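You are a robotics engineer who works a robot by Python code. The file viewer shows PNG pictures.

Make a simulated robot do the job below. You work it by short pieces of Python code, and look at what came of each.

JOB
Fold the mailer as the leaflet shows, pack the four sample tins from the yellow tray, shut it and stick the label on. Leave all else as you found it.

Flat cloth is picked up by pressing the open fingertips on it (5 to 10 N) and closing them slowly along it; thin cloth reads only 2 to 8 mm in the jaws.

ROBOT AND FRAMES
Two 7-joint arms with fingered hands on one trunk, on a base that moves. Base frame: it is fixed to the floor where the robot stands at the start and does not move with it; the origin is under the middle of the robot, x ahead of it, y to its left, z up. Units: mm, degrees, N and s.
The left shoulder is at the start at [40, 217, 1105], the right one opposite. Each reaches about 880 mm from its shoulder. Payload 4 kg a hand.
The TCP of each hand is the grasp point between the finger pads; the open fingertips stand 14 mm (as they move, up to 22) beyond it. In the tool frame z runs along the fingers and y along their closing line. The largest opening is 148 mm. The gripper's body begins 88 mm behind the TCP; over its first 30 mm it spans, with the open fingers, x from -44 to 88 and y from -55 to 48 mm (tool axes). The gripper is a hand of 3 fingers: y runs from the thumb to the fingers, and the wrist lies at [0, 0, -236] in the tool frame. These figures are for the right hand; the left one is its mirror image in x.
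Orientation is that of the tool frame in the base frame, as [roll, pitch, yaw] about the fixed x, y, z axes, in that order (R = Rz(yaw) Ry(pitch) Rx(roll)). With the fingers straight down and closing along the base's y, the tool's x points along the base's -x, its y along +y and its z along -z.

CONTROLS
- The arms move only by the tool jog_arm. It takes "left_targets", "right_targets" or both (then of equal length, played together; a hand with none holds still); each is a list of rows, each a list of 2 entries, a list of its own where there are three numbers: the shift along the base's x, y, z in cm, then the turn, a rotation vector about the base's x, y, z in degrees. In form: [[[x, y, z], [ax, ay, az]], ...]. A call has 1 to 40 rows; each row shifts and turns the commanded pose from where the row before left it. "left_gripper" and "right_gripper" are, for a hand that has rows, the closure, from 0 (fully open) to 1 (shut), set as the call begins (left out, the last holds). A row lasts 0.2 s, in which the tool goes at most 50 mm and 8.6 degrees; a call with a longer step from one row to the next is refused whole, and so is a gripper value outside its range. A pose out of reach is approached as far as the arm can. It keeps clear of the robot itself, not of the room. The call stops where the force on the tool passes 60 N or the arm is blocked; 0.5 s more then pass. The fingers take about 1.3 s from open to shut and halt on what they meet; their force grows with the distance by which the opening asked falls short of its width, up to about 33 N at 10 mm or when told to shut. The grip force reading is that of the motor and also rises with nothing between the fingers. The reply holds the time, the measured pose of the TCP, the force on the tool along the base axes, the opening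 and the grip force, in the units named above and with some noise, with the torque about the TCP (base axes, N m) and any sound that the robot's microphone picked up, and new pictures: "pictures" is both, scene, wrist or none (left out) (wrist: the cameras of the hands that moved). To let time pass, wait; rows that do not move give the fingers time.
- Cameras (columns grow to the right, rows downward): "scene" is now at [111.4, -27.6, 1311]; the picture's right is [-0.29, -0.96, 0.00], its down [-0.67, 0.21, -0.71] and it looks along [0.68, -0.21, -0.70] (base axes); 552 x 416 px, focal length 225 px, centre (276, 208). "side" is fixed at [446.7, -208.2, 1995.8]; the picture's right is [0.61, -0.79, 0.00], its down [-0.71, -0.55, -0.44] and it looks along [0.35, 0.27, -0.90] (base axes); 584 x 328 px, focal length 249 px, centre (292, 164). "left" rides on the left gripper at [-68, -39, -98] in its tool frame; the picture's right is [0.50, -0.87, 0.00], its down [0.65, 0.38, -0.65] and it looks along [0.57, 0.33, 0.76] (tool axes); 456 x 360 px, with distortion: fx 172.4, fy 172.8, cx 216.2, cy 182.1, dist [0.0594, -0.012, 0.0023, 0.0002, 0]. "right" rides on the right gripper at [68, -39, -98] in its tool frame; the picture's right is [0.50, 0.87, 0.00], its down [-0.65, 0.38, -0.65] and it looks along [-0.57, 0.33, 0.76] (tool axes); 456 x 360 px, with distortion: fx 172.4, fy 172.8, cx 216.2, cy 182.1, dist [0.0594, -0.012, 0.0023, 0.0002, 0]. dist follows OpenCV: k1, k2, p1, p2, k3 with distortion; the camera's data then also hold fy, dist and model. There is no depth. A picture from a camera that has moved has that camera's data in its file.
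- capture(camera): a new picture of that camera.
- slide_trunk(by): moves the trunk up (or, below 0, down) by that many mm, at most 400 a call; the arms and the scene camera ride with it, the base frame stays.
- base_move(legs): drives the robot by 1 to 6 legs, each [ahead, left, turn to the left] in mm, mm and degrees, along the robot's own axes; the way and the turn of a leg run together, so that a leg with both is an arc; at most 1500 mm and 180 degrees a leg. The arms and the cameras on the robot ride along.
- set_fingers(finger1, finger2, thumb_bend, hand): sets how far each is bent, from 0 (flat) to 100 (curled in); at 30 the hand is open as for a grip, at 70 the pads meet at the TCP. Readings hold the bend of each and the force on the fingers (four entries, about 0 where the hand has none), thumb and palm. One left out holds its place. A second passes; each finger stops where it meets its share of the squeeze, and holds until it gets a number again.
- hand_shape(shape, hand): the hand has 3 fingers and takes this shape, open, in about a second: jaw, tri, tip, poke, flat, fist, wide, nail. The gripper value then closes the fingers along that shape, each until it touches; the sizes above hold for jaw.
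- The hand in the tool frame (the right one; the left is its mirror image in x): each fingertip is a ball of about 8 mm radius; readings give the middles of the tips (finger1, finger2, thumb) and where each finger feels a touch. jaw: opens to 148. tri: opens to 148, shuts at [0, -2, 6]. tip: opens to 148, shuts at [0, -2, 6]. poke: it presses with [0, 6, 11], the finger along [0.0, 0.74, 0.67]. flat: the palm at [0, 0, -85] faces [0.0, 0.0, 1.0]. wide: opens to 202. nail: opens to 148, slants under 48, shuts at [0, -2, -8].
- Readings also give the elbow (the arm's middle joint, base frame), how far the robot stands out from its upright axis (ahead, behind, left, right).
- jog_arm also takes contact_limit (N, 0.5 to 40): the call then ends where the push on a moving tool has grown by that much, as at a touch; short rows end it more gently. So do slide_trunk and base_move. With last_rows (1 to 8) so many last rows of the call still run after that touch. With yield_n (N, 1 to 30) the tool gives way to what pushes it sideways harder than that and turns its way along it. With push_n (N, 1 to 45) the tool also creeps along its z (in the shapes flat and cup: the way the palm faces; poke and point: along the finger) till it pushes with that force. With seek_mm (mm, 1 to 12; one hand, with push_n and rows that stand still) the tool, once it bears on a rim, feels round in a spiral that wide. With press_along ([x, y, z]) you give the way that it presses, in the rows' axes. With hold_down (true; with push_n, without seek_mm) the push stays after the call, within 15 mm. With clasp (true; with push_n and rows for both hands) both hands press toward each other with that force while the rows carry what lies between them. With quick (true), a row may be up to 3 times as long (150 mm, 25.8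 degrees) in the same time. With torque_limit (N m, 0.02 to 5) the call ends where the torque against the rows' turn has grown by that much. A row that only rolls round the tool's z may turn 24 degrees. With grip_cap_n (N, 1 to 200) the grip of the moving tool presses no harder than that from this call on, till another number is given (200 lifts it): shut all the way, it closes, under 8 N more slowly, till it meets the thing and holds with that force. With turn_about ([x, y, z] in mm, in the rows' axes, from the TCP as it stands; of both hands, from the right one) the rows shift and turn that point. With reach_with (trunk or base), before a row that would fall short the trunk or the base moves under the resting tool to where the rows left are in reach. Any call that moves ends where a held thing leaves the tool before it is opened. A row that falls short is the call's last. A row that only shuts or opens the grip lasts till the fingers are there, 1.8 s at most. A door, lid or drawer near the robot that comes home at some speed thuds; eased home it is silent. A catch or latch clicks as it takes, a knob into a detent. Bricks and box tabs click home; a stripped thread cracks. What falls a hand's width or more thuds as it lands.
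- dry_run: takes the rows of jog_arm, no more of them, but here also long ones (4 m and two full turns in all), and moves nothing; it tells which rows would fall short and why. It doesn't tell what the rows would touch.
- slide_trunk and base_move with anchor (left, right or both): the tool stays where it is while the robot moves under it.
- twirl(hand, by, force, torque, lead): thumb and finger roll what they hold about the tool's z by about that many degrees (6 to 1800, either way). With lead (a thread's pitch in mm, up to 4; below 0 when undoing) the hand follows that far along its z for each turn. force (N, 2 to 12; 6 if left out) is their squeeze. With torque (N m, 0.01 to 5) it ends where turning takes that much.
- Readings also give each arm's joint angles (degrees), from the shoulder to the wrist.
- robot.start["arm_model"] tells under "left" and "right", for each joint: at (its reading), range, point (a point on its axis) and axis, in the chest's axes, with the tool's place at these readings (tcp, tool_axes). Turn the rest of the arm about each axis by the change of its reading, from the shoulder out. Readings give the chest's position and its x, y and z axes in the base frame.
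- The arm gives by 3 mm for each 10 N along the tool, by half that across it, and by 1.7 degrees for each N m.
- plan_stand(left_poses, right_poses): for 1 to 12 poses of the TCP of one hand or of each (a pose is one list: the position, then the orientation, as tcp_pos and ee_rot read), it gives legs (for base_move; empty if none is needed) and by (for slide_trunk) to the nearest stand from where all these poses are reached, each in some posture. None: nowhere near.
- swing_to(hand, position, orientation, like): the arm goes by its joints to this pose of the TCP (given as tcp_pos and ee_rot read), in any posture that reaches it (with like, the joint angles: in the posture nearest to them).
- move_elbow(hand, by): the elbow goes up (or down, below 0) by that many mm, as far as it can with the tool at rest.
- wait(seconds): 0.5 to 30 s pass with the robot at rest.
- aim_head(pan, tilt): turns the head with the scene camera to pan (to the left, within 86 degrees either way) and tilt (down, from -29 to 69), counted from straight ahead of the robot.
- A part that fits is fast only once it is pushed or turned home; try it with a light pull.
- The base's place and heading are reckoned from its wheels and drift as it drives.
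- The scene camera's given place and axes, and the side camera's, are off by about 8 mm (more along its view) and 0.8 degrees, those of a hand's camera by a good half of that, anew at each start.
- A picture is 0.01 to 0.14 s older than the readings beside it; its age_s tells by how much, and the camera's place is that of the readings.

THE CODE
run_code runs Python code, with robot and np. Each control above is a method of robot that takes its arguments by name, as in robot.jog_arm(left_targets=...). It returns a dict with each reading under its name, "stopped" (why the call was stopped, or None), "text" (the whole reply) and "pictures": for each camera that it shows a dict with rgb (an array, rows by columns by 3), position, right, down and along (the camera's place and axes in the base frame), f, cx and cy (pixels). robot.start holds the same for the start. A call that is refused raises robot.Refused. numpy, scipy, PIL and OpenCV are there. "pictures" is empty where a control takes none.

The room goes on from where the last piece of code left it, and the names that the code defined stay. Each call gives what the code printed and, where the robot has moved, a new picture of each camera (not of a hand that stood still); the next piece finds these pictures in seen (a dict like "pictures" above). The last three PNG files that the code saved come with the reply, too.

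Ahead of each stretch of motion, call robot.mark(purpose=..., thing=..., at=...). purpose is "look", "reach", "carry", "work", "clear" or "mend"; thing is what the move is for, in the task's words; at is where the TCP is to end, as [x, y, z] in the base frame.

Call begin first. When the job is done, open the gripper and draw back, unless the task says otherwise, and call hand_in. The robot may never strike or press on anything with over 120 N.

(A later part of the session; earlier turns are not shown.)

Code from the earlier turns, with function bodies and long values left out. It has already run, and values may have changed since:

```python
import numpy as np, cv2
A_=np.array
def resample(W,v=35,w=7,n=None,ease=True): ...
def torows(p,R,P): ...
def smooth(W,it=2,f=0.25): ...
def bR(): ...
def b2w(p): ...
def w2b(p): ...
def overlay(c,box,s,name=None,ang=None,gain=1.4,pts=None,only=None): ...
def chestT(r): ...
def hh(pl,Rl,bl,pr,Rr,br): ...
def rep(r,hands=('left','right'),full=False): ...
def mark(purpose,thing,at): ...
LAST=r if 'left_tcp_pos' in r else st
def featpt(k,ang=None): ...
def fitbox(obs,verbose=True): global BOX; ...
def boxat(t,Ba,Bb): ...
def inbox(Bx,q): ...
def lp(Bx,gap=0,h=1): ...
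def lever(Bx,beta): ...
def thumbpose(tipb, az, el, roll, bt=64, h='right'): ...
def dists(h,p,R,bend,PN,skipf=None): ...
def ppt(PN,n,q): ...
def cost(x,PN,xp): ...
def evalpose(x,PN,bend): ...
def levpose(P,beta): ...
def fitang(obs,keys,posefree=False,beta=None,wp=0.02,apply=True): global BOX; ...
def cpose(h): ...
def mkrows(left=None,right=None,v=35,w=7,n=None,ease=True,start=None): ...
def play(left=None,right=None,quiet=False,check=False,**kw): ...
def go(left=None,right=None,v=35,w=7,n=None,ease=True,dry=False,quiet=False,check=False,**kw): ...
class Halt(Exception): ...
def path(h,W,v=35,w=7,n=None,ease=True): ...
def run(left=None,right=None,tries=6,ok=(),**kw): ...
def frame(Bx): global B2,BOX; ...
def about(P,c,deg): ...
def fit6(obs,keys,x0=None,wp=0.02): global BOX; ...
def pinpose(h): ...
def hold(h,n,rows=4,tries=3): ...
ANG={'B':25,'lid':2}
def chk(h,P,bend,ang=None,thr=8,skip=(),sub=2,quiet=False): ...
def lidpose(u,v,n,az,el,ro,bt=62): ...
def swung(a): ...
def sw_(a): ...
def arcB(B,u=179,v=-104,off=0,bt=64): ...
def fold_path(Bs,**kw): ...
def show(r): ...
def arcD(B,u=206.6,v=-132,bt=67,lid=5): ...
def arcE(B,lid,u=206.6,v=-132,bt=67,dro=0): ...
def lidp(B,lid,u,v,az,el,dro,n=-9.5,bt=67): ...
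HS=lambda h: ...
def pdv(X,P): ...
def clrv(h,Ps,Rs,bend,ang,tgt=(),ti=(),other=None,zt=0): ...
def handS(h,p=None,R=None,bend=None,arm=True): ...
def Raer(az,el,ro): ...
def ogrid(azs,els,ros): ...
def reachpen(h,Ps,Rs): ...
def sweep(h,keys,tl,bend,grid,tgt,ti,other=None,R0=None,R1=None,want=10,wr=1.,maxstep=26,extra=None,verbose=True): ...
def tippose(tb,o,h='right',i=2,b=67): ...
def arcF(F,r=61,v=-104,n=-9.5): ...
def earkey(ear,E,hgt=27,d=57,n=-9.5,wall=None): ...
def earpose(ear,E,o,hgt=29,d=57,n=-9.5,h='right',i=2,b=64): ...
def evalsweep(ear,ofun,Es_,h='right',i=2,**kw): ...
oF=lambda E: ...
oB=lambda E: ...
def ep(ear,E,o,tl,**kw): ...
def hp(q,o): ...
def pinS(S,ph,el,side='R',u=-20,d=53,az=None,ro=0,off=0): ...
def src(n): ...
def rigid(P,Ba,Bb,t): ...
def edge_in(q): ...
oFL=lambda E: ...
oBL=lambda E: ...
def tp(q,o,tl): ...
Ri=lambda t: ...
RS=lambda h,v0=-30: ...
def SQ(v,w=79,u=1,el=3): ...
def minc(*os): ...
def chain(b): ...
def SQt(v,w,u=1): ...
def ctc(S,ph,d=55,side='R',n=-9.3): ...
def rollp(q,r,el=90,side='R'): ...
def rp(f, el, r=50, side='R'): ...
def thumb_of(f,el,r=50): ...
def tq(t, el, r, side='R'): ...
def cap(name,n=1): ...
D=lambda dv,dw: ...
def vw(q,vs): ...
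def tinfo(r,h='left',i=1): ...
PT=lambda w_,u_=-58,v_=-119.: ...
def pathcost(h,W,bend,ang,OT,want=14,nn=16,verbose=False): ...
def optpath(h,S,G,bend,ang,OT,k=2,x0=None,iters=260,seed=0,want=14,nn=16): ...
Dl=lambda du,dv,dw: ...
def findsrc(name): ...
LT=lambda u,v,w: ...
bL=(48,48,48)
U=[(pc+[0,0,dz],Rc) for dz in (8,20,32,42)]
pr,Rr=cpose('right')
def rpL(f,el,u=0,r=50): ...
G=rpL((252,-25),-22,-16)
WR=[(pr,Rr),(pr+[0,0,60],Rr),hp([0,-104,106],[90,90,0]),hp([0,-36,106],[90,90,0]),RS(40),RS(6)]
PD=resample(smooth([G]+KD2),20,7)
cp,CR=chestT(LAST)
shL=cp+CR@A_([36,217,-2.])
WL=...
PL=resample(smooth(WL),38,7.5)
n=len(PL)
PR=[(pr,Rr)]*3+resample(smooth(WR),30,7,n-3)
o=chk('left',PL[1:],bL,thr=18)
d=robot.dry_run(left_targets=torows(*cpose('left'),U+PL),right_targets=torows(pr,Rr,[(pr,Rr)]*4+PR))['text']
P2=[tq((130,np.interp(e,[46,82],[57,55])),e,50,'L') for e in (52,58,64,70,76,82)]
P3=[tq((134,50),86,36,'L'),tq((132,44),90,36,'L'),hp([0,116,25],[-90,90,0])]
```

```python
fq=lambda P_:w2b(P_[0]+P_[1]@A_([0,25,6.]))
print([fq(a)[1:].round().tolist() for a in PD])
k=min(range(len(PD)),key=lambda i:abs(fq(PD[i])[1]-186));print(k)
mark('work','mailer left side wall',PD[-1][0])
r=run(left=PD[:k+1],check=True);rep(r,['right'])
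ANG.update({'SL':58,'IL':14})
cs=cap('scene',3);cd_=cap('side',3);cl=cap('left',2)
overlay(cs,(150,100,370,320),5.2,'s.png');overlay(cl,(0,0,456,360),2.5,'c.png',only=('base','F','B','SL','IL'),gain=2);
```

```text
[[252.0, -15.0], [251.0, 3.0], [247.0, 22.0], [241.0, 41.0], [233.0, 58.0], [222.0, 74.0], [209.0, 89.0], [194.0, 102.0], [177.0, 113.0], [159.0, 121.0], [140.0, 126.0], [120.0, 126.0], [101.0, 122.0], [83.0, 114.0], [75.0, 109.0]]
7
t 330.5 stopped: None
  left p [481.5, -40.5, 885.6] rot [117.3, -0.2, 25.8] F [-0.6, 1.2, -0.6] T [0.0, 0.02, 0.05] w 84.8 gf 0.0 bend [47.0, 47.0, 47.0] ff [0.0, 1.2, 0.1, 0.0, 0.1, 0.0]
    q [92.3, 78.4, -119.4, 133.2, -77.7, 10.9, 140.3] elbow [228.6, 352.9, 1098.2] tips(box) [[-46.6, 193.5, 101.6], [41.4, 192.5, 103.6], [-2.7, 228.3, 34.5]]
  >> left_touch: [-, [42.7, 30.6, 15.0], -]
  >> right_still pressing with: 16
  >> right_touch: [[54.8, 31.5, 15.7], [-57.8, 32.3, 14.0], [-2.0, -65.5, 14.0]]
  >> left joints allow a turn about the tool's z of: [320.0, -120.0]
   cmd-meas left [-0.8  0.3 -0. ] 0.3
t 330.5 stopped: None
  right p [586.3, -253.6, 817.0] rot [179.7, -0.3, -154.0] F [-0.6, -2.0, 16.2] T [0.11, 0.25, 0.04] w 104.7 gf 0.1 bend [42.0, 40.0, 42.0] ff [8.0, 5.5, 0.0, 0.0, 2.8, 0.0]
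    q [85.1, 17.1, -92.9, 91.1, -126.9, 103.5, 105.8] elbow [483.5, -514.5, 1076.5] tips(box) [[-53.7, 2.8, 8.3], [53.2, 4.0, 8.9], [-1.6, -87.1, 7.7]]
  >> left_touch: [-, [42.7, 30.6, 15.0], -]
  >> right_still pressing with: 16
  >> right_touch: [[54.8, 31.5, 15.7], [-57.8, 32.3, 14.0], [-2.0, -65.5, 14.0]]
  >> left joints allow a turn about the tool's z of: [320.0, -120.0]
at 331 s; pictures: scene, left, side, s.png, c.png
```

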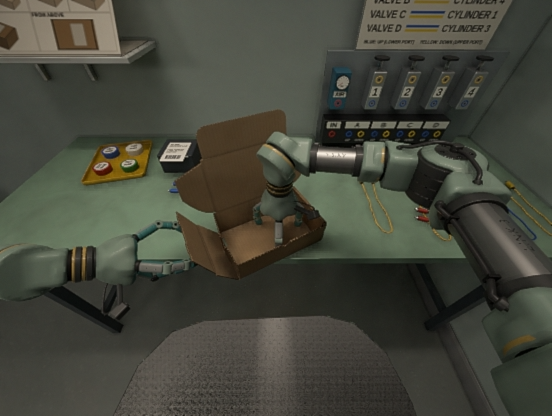

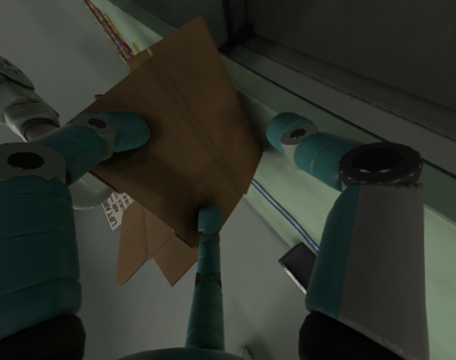

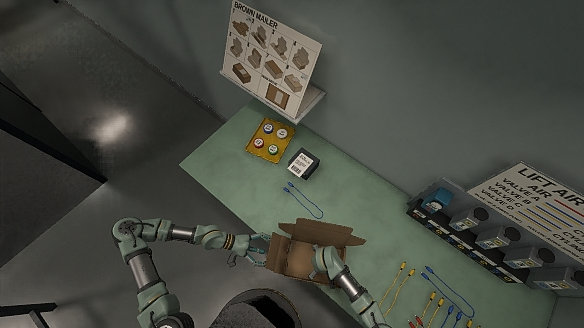

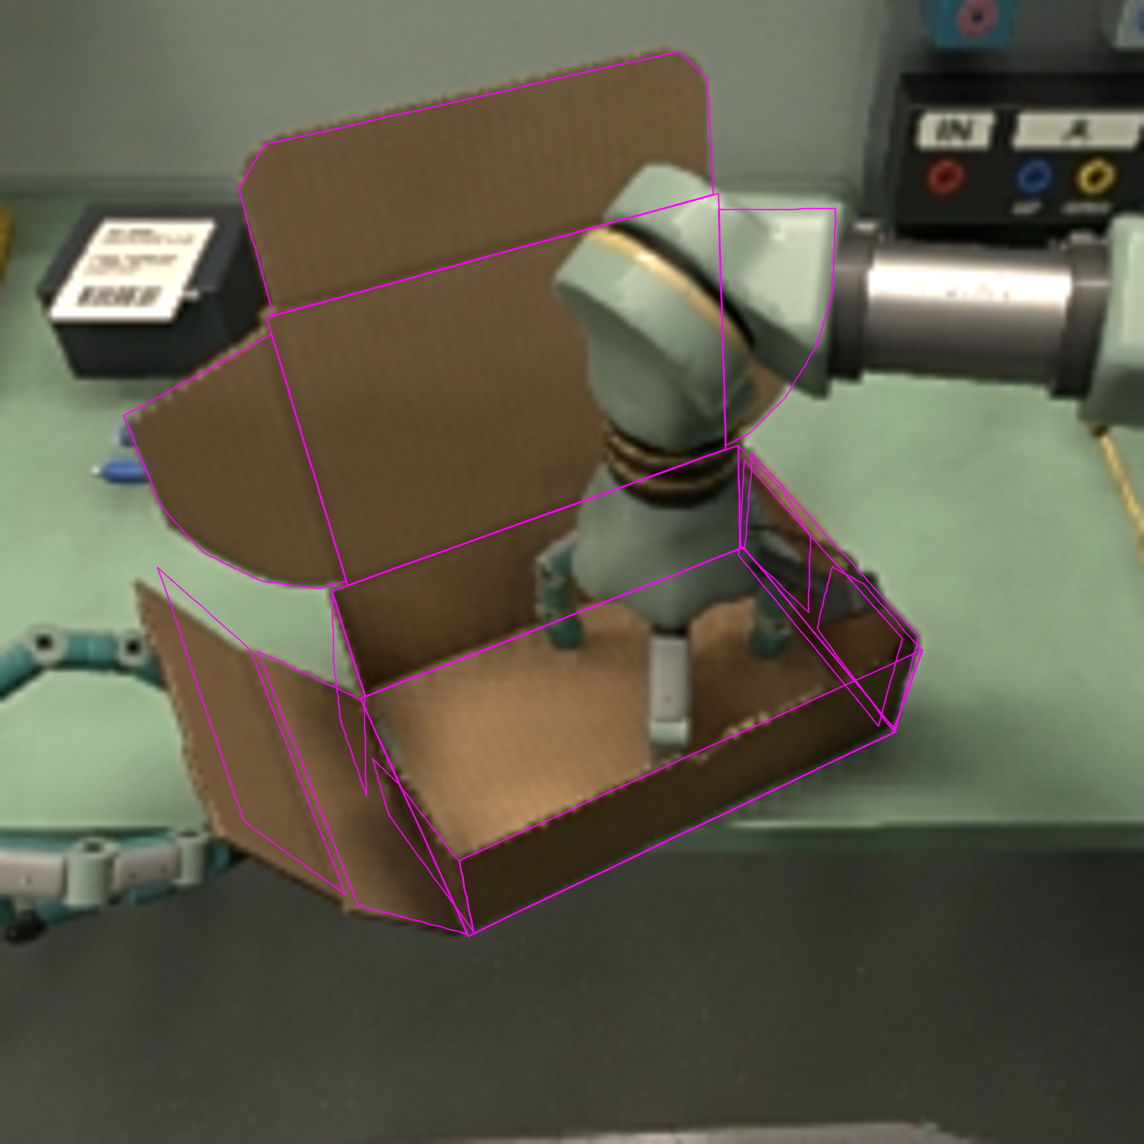

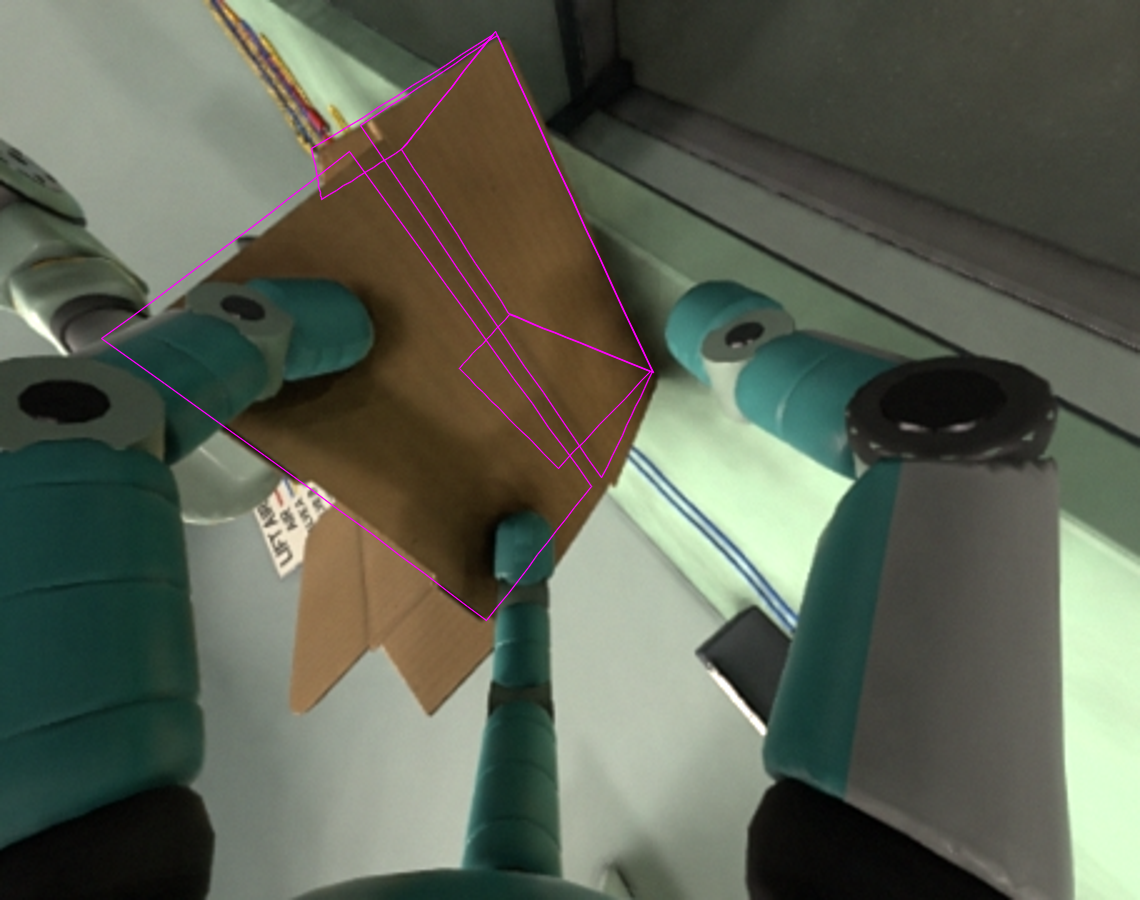

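```python
r=run(left=PD[k+1:]+[PD[-1]],check=True);rep(r,['right'])
ANG.update({'SL':89,'IL':66,'FL':89,'BL':89})
cs=cap('scene',3);cd_=cap('side',3);cl=cap('left',2)
overlay(cs,(150,100,370,320),5.2,'s.png',only=('base','F','B','SL','IL'));overlay(cl,(0,0,456,360),2.5,'c.png',only=('base','F','B','SL','IL'),gain=2);
```

```text
t 333.0 stopped: None
  left p [533.4, -142.7, 899.0] rot [136.5, 0.0, 25.9] F [-0.2, 1.7, 2.5] T [-0.04, -0.08, 0.04] w 85.0 gf 0.0 bend [47.0, 47.0, 47.0] ff [0.3, 1.9, 0.0, 0.0, 0.1, 0.0]
    q [64.9, 49.7, -65.0, 130.5, -128.7, 72.7, 173.2] elbow [363.8, 256.8, 1008.5] tips(box) [[-44.5, 73.4, 108.6], [42.4, 72.7, 110.0], [-0.9, 128.5, 56.5]]
  >> left_touch: [-, [46.3, 22.9, 14.6], -]
  >> right_still pressing with: 16
  >> right_touch: [[57.5, 30.9, 13.9], [-55.9, 31.2, 13.6], [-0.4, -64.2, 13.9]]
  >> left joints allow a turn about the tool's z of: [360.0, -40.0]
   cmd-meas left [0.  1.9 0.1] 0.0
t 333.0 stopped: None
  right p [587.5, -253.2, 817.1] rot [179.5, 0.2, -154.0] F [0.1, -2.1, 15.2] T [0.25, 0.05, 0.02] w 103.8 gf 0.0 bend [41.0, 42.0, 43.0] ff [5.8, 7.1, 0.1, 0.0, 2.2, 0.1]
    q [85.1, 17.2, -92.2, 91.5, -127.4, 104.0, 105.8] elbow [481.4, -513.1, 1072.4] tips(box) [[-54.1, 3.4, 8.5], [52.7, 2.2, 8.3], [-0.2, -87.2, 7.6]]
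  >> left_touch: [-, [46.3, 22.9, 14.6], -]
  >> right_still pressing with: 16
  >> right_touch: [[57.5, 30.9, 13.9], [-55.9, 31.2, 13.6], [-0.4, -64.2, 13.9]]
  >> left joints allow a turn about the tool's z of: [360.0, -40.0]
at 333 s; pictures: scene, left, side, s.png, c.png
```

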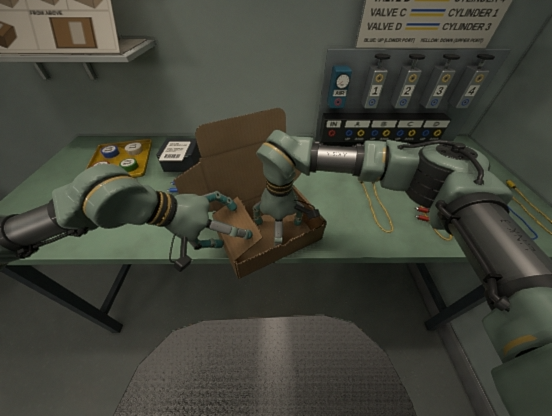

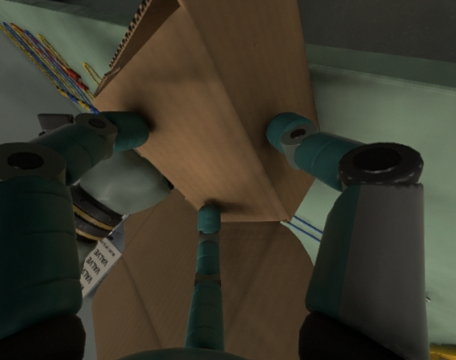

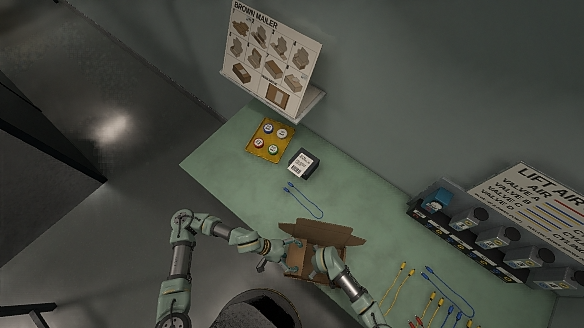

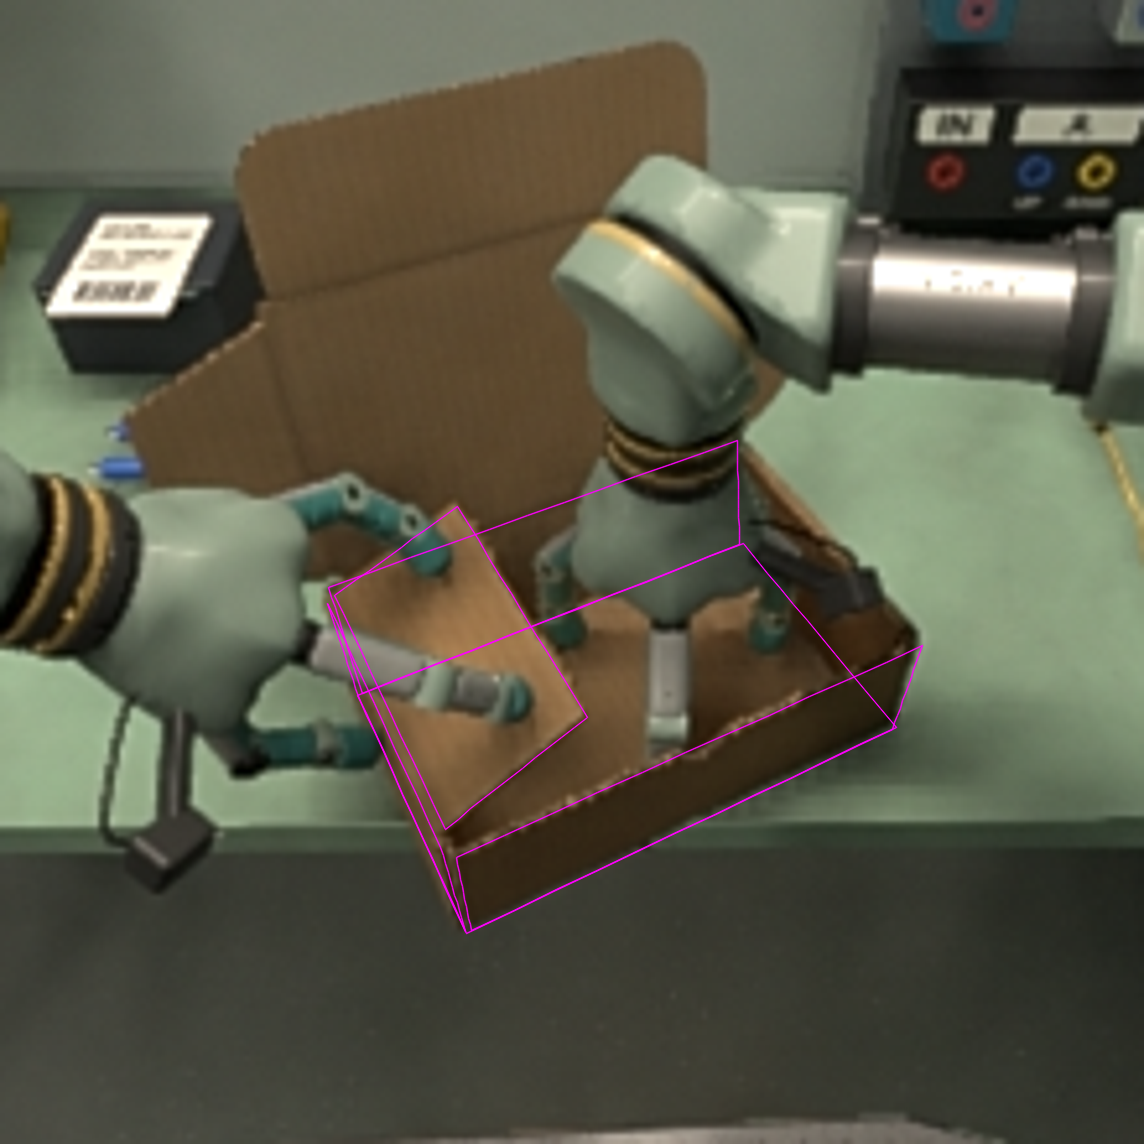

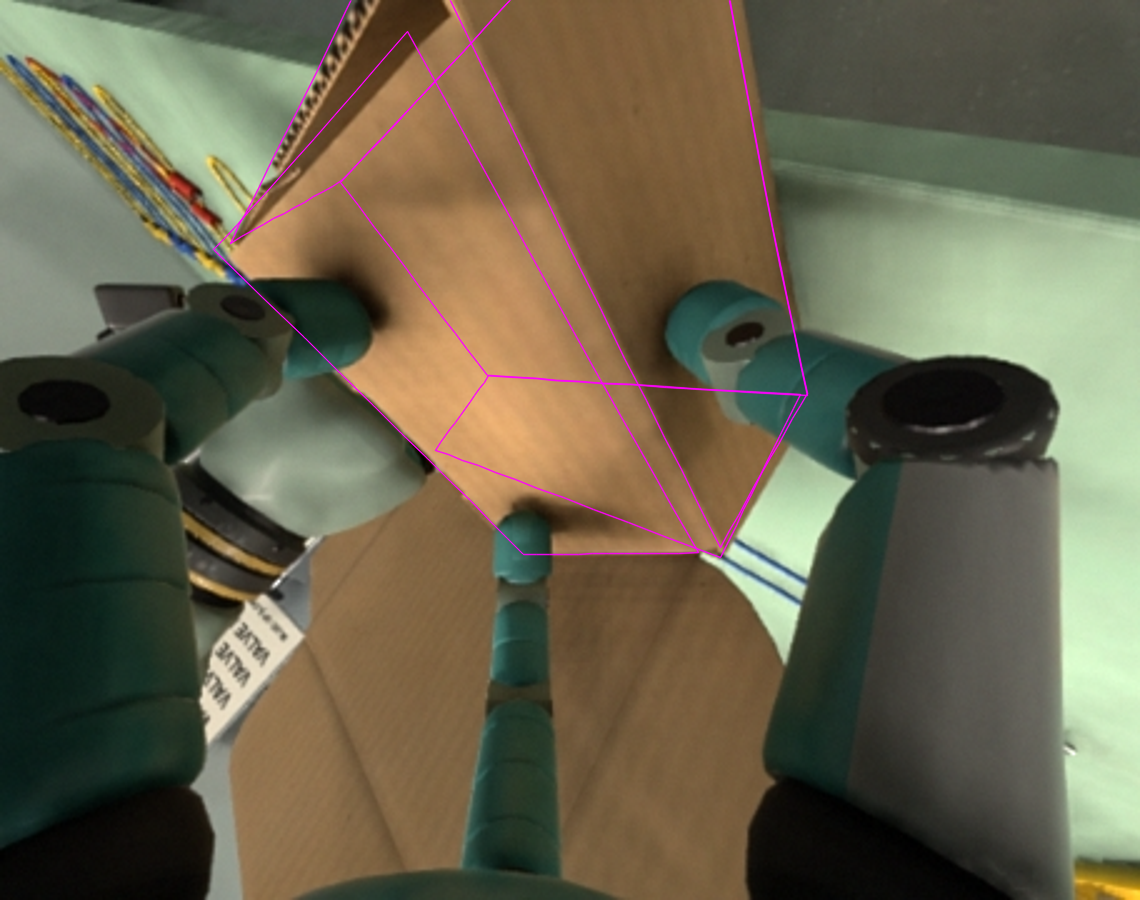

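```python
W=[tq((130,np.interp(e,[46,82],[57,55])),e,50,'L') for e in (52,58,64,70,76,82)]
P=path('left',W,v=12,w=6.5,ease=False)
mark('work','mailer left inner wall',hp([0,116,20],[-90,90,0])[0])
r=run(left=P,check=True)
P=[tq((134,50),86,36,'L'),tq((132,44),90,36,'L'),tq((131,40),90,36,'L'),tq((131,40),90,36,'L')]
r=run(left=P,left_gripper=0.62,check=True);rep(r,['right']);print(r['left_fingertips'])
ANG.update({'IL':145})
cs=cap('scene',3);cl=cap('left',2)
overlay(cs,(150,100,370,320),5.2,'s.png',only=('base','F','B','SL','IL'));overlay(cl,(0,0,456,360),2.5,'c.png',only=('base','F','B','SL','IL'),gain=2);
```

```text
t 334.8 stopped: None
  left p [539.9, -156.8, 872.1] rot [172.0, 0.0, 25.6] F [1.0, -1.0, 3.2] T [0.0, -0.09, 0.0] w 85.4 gf 0.0 bend [47.0, 47.0, 47.0] ff [0.7, 1.8, 0.1, 0.0, 0.0, 0.0]
    q [84.0, 28.1, -82.4, 112.2, -130.4, 107.9, 164.8] elbow [460.0, 139.5, 1078.6] tips(box) [[-45.5, 53.5, 67.1], [42.4, 54.1, 66.0], [-0.9, 129.8, 56.1]]
  >> left_touch: [[-47.1, 22.4, 15.2], [47.5, 21.7, 14.6], -]
  >> right_still pressing with: 16
  >> right_touch: [[57.3, 32.8, 14.1], [-57.8, 31.6, 14.0], [0.0, -64.9, 14.1]]
  >> left joints allow a turn about the tool's z of: [220.0, -30.0]
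   cmd-meas left [ 0.5  1.7 -1.2] 0.3
t 336.3 stopped: None
  left p [532.6, -143.0, 851.1] rot [-179.5, 0.1, 25.9] F [-3.9, 6.7, 5.7] T [0.1, 0.05, 0.03] w 78.6 gf 31.6 bend [67.0, 68.0, 60.0] ff [1.0, 1.0, 0.0, 0.1, 9.1, 0.0]
    q [85.3, 25.4, -87.9, 108.7, -130.4, 112.2, 162.6] elbow [467.9, 127.5, 1082.7] tips(box) [[-16.2, 86.3, 46.3], [11.7, 86.2, 46.7], [-2.5, 121.6, 43.5]]
  >> left_touch: [[-13.9, 3.3, 10.8], [11.9, 4.3, 9.6], [0.1, -20.7, 4.2]]
  >> right_still pressing with: 16
  >> right_touch: [[50.3, 29.5, 14.2], [-50.8, 29.5, 14.2], -]
  >> left joints allow a turn about the tool's z of: [340.0, -30.0]
   cmd-meas left [ 1.8  0.2 -2.1] 0.5
t 336.3 stopped: None
  right p [587.4, -253.1, 817.2] rot [179.4, 0.1, -154.0] F [1.3, -2.5, 15.3] T [0.39, 0.14, 0.0] w 97.7 gf 0.0 bend [44.0, 44.0, 43.0] ff [7.5, 8.2, 0.0, 0.0, 0.0, 0.0]
    q [84.6, 17.3, -92.2, 91.3, -127.4, 103.6, 105.8] elbow [481.7, -512.8, 1075.8] tips(box) [[-50.0, -0.1, 8.5], [50.2, 0.8, 8.4], [-0.6, -86.0, 7.9]]
  >> left_touch: [[-13.9, 3.3, 10.8], [11.9, 4.3, 9.6], [0.1, -20.7, 4.2]]
  >> right_still pressing with: 16
  >> right_touch: [[50.3, 29.5, 14.2], [-50.8, 29.5, 14.2], -]
  >> left joints allow a turn about the tool's z of: [340.0, -30.0]
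[[-14.5, 9.3, 1.7], [13.4, 9.4, 1.3], [-0.8, -25.9, 4.8]]
at 337 s; pictures: scene, right, left, side, s.png, c.png
```

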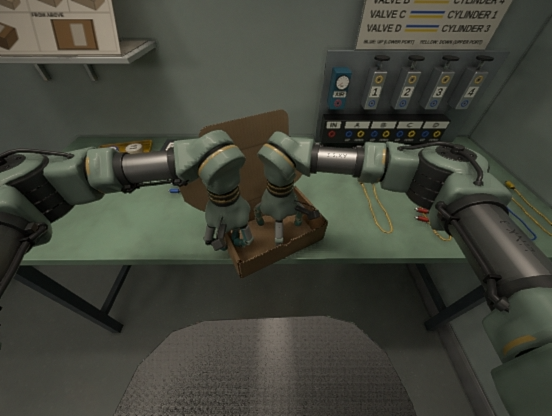

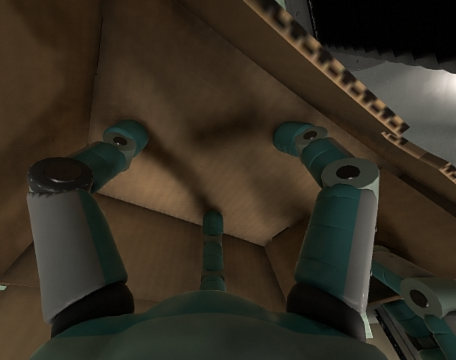

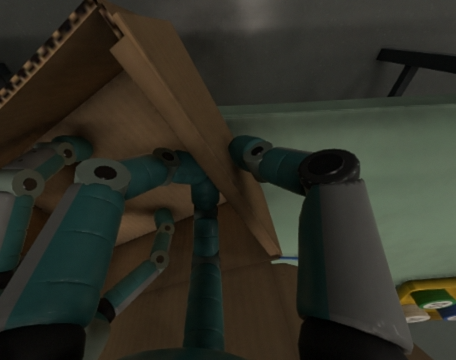

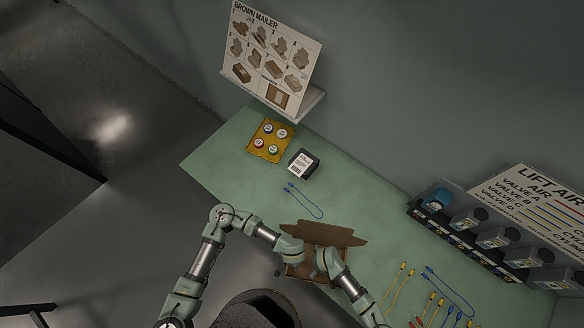

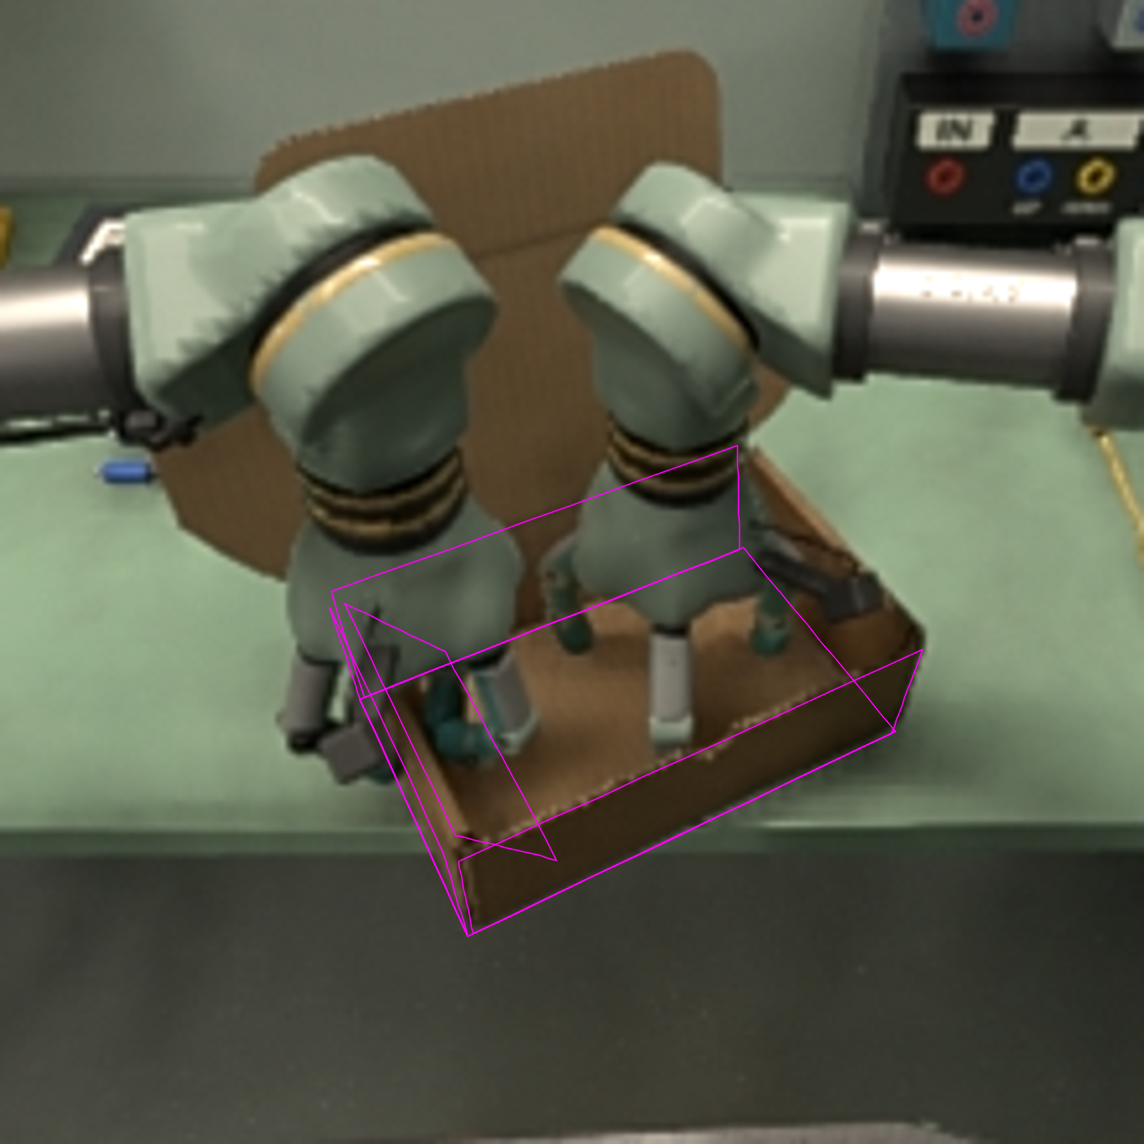

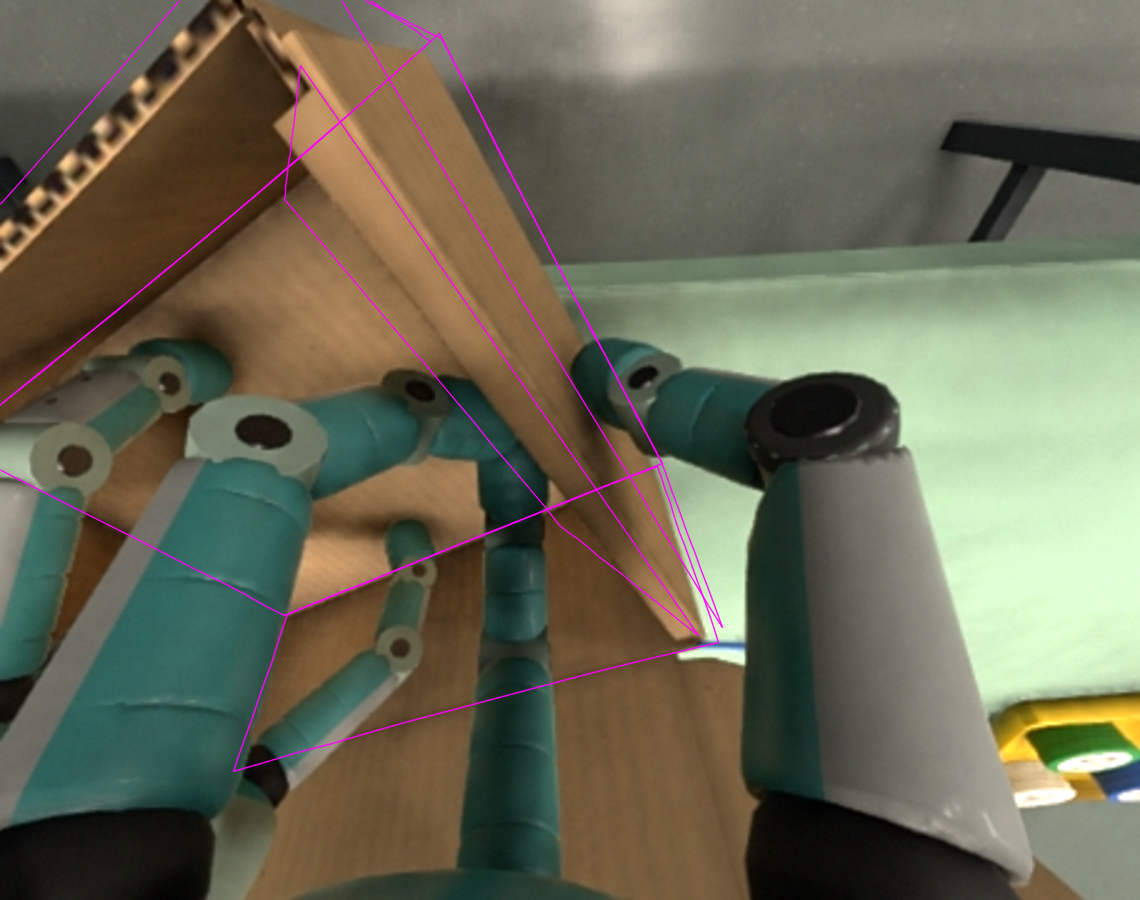

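```python
pc,Rc=cpose('left');q0=w2b(pc);print(q0)
Dl=lambda v,w:(b2w([0,v,w]),Raer(-90,90,0))
P=[Dl(100,44),Dl(104.5,39),Dl(108.5,33),Dl(112,28),Dl(114,25),Dl(114,25),Dl(114,25),Dl(114,25)]
r=run(left=P,left_gripper=1.0,grip_cap_n=7,check=True);rep(r,['right']);print(r['left_fingertips'])
ANG.update({'IL':178})
cs=cap('scene',3);cl=cap('left',6)
overlay(cs,(150,100,370,320),5.2,'s.png',only=('base','F','B','SL','IL'));overlay(cl,(0,0,456,360),2.5,'c.png',only=('base','F','B','SL'),gain=2);
```

```text
[ 0. 95. 46.]
t 339.0 stopped: None
  left p [528.0, -130.7, 833.9] rot [179.4, -0.2, 25.6] F [2.9, -5.7, 11.7] T [-0.1, -0.02, 0.02] w 29.2 gf 7.1 bend [67.0, 67.0, 62.0] ff [7.3, 7.2, 0.1, 0.0, 6.3, 0.1]
    q [83.1, 28.0, -88.2, 111.4, -132.2, 110.2, 163.3] elbow [463.0, 143.5, 1071.1] tips(box) [[-10.2, 94.9, 29.4], [9.8, 94.5, 28.1], [-0.3, 129.1, 25.3]]
  >> left_mean force: [1.89, -5.38, 11.94]
  >> left_touch: [[-10.0, 8.9, 10.2], [9.3, 9.2, 11.2], [-0.3, -14.9, 5.4]]
  >> right_mean force: [0.6, 0.52, 14.76]
  >> right_still pressing with: 16
  >> right_touch: [[56.0, 29.1, 13.8], [-55.8, 28.3, 13.6], [-0.2, -65.6, 12.5]]
  >> left joints allow a turn about the tool's z of: [350.0, -30.0]
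   cmd-meas left [-1.9  5.  -5.9] 0.7
t 339.0 stopped: None
  right p [587.2, -252.8, 816.8] rot [179.4, -0.1, -153.9] F [-0.1, 1.8, 15.6] T [0.16, 0.27, -0.03] w 103.4 gf 0.0 bend [42.0, 42.0, 42.0] ff [8.4, 4.5, 0.0, 0.0, 2.3, 0.0]
    q [84.7, 17.1, -92.2, 91.4, -127.4, 103.7, 105.9] elbow [484.8, -514.8, 1076.4] tips(box) [[-50.9, 4.8, 7.9], [50.8, 3.8, 7.6], [-0.2, -88.0, 6.9]]
  >> left_mean force: [1.89, -5.38, 11.94]
  >> left_touch: [[-10.0, 8.9, 10.2], [9.3, 9.2, 11.2], [-0.3, -14.9, 5.4]]
  >> right_mean force: [0.6, 0.52, 14.76]
  >> right_still pressing with: 16
  >> right_touch: [[56.0, 29.1, 13.8], [-55.8, 28.3, 13.6], [-0.2, -65.6, 12.5]]
  >> left joints allow a turn about the tool's z of: [350.0, -30.0]
[[-9.7, 13.8, 1.6], [10.3, 14.1, 3.0], [0.0, -20.5, 5.4]]
at 339 s; pictures: scene, right, left, side, s.png, c.png
```

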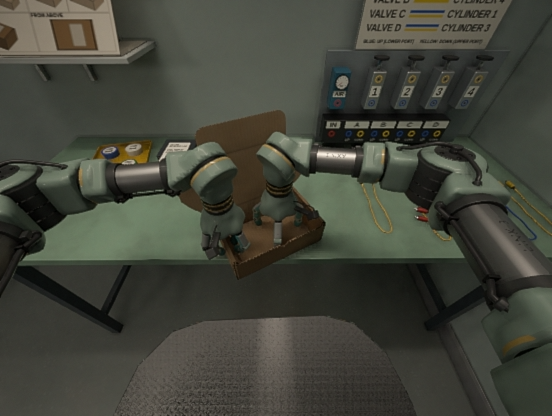

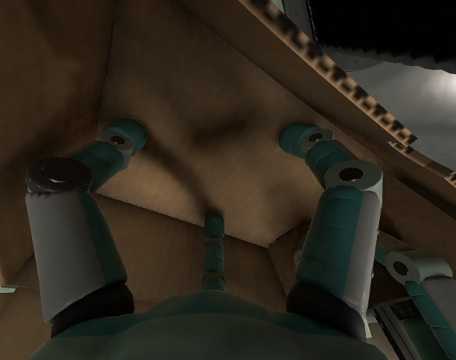

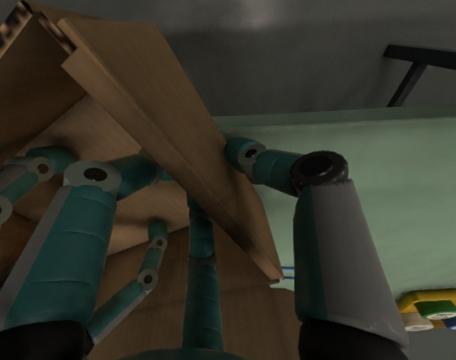

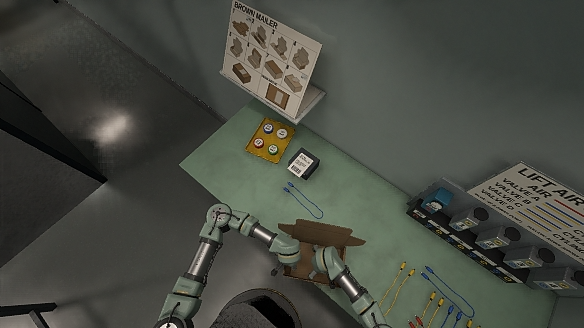

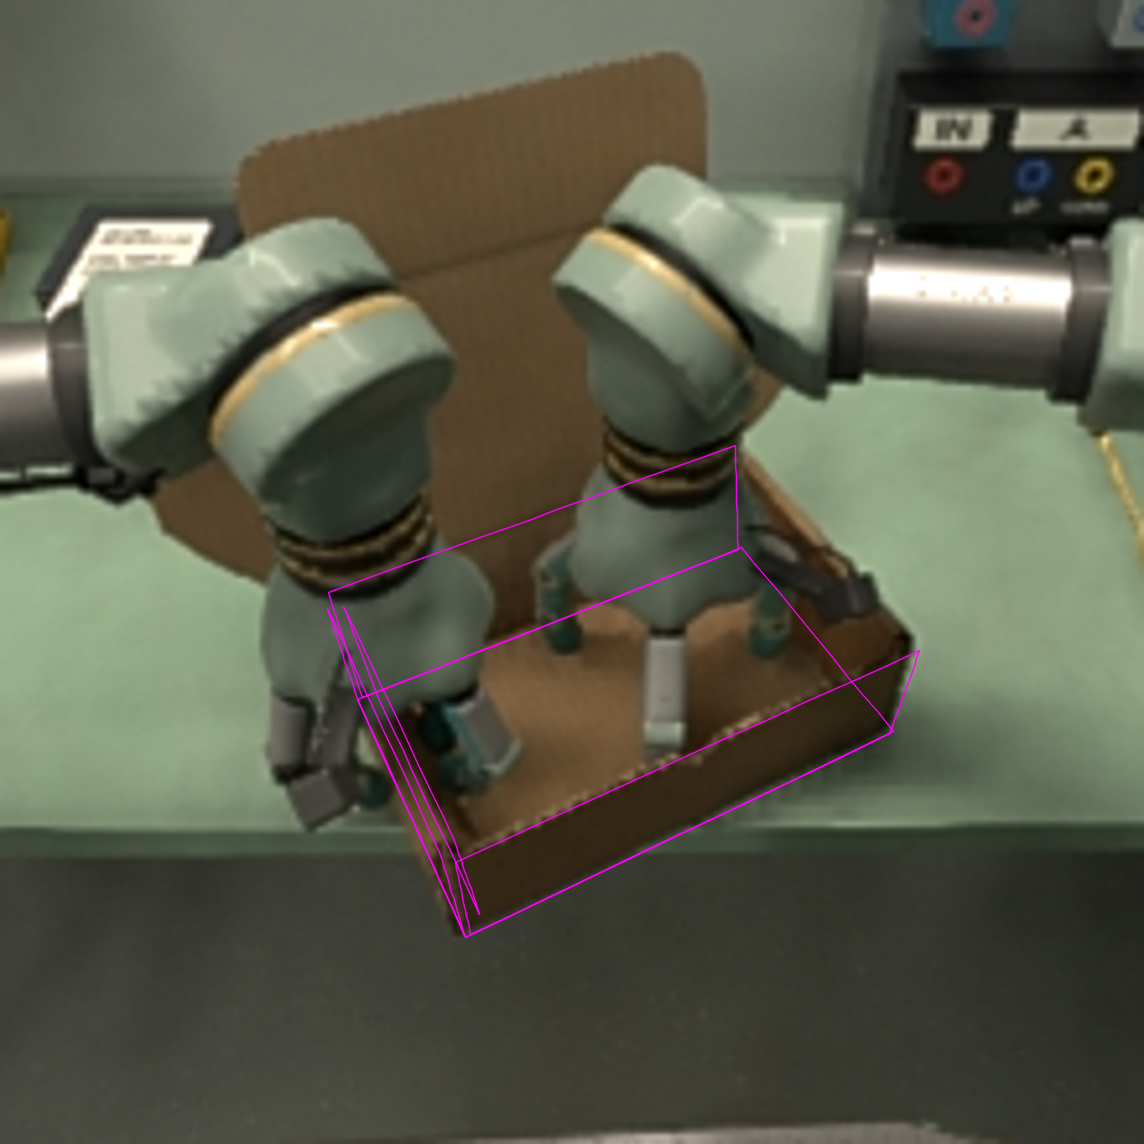

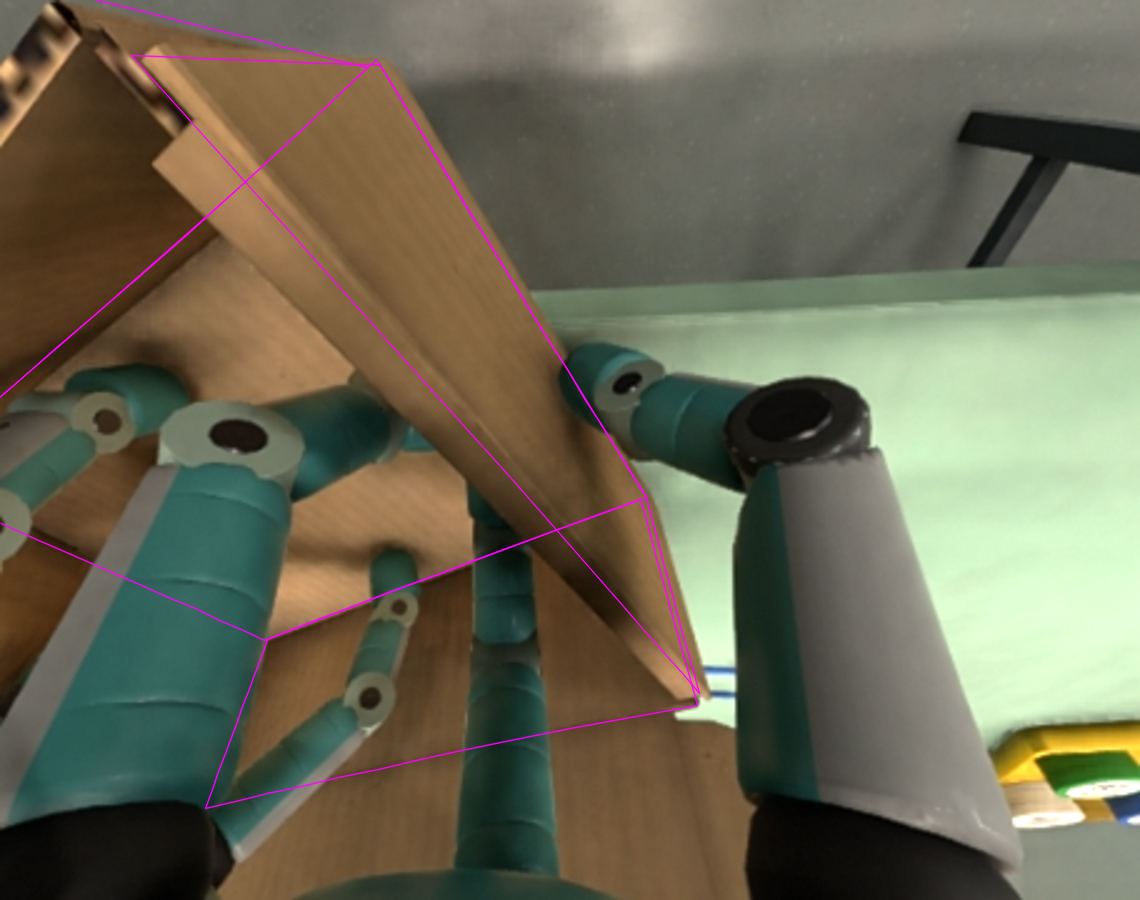

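```python
P=[Dl(113,29),Dl(113,32),Dl(113.5,33),Dl(114,33),Dl(114,33),Dl(114,33),Dl(114,33)]
r=run(left=P,left_gripper=1.0,grip_cap_n=16);rep(r,['right']);print(r['left_fingertips'])
cl=cap('left',6);cr=cap('right',4)
overlay(cr,(228,180,456,360),5,'r.png',ang=False,gain=2.5);overlay(cl,(0,0,456,360),2.5,'c.png',only=('base','F','B','SL'),gain=2);overlay(cl,(250,250,300,295),22,'b.png',gain=2.0,ang=False);
```

```text
t 340.8 stopped: None
  left p [525.6, -127.3, 835.4] rot [-179.8, 0.1, 25.8] F [-1.0, 3.1, 0.5] T [0.05, 0.02, -0.01] w 18.5 gf 16.1 bend [72.0, 72.0, 65.0] ff [9.8, 10.1, 0.0, 0.1, 13.4, 0.0]
    q [83.4, 28.3, -88.3, 111.8, -132.0, 110.8, 163.3] elbow [460.8, 142.1, 1072.0] tips(box) [[-6.6, 106.7, 31.3], [4.9, 107.0, 31.5], [-1.5, 127.0, 27.2]]
  >> left_mean force: [-0.47, 2.45, -0.02]
  >> left_touch: [[-2.8, 3.0, 1.4], [2.7, 2.6, 1.2], [-0.5, -8.8, 5.5]]
  >> right_mean force: [-0.18, 0.31, 16.02]
  >> right_still pressing with: 16
  >> right_touch: [[55.7, 31.8, 14.8], [-55.0, 31.1, 14.4], [1.1, -63.8, 13.9]]
  >> left joints allow a turn about the tool's z of: [350.0, -30.0]
   cmd-meas left [0.5 1.6 0.6] 0.2
t 340.8 stopped: None
  right p [588.0, -252.5, 816.1] rot [179.5, 0.0, -154.1] F [0.0, 0.2, 16.6] T [0.34, 0.14, -0.06] w 105.1 gf 0.0 bend [41.0, 42.0, 42.0] ff [6.7, 7.6, 0.0, 0.1, 1.9, 0.0]
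    q [84.7, 17.2, -92.2, 91.7, -127.6, 103.8, 106.2] elbow [482.8, -511.8, 1077.9] tips(box) [[-53.2, 3.1, 7.0], [53.3, 2.1, 7.5], [0.8, -86.1, 6.7]]
  >> left_mean force: [-0.47, 2.45, -0.02]
  >> left_touch: [[-2.8, 3.0, 1.4], [2.7, 2.6, 1.2], [-0.5, -8.8, 5.5]]
  >> right_mean force: [-0.18, 0.31, 16.02]
  >> right_still pressing with: 16
  >> right_touch: [[55.7, 31.8, 14.8], [-55.0, 31.1, 14.4], [1.1, -63.8, 13.9]]
  >> left joints allow a turn about the tool's z of: [350.0, -30.0]
[[-5.4, 6.1, 1.1], [6.1, 5.8, 0.9], [-0.4, -14.2, 5.3]]
at 341 s; pictures: scene, left, side, r.png, c.png, b.png
```

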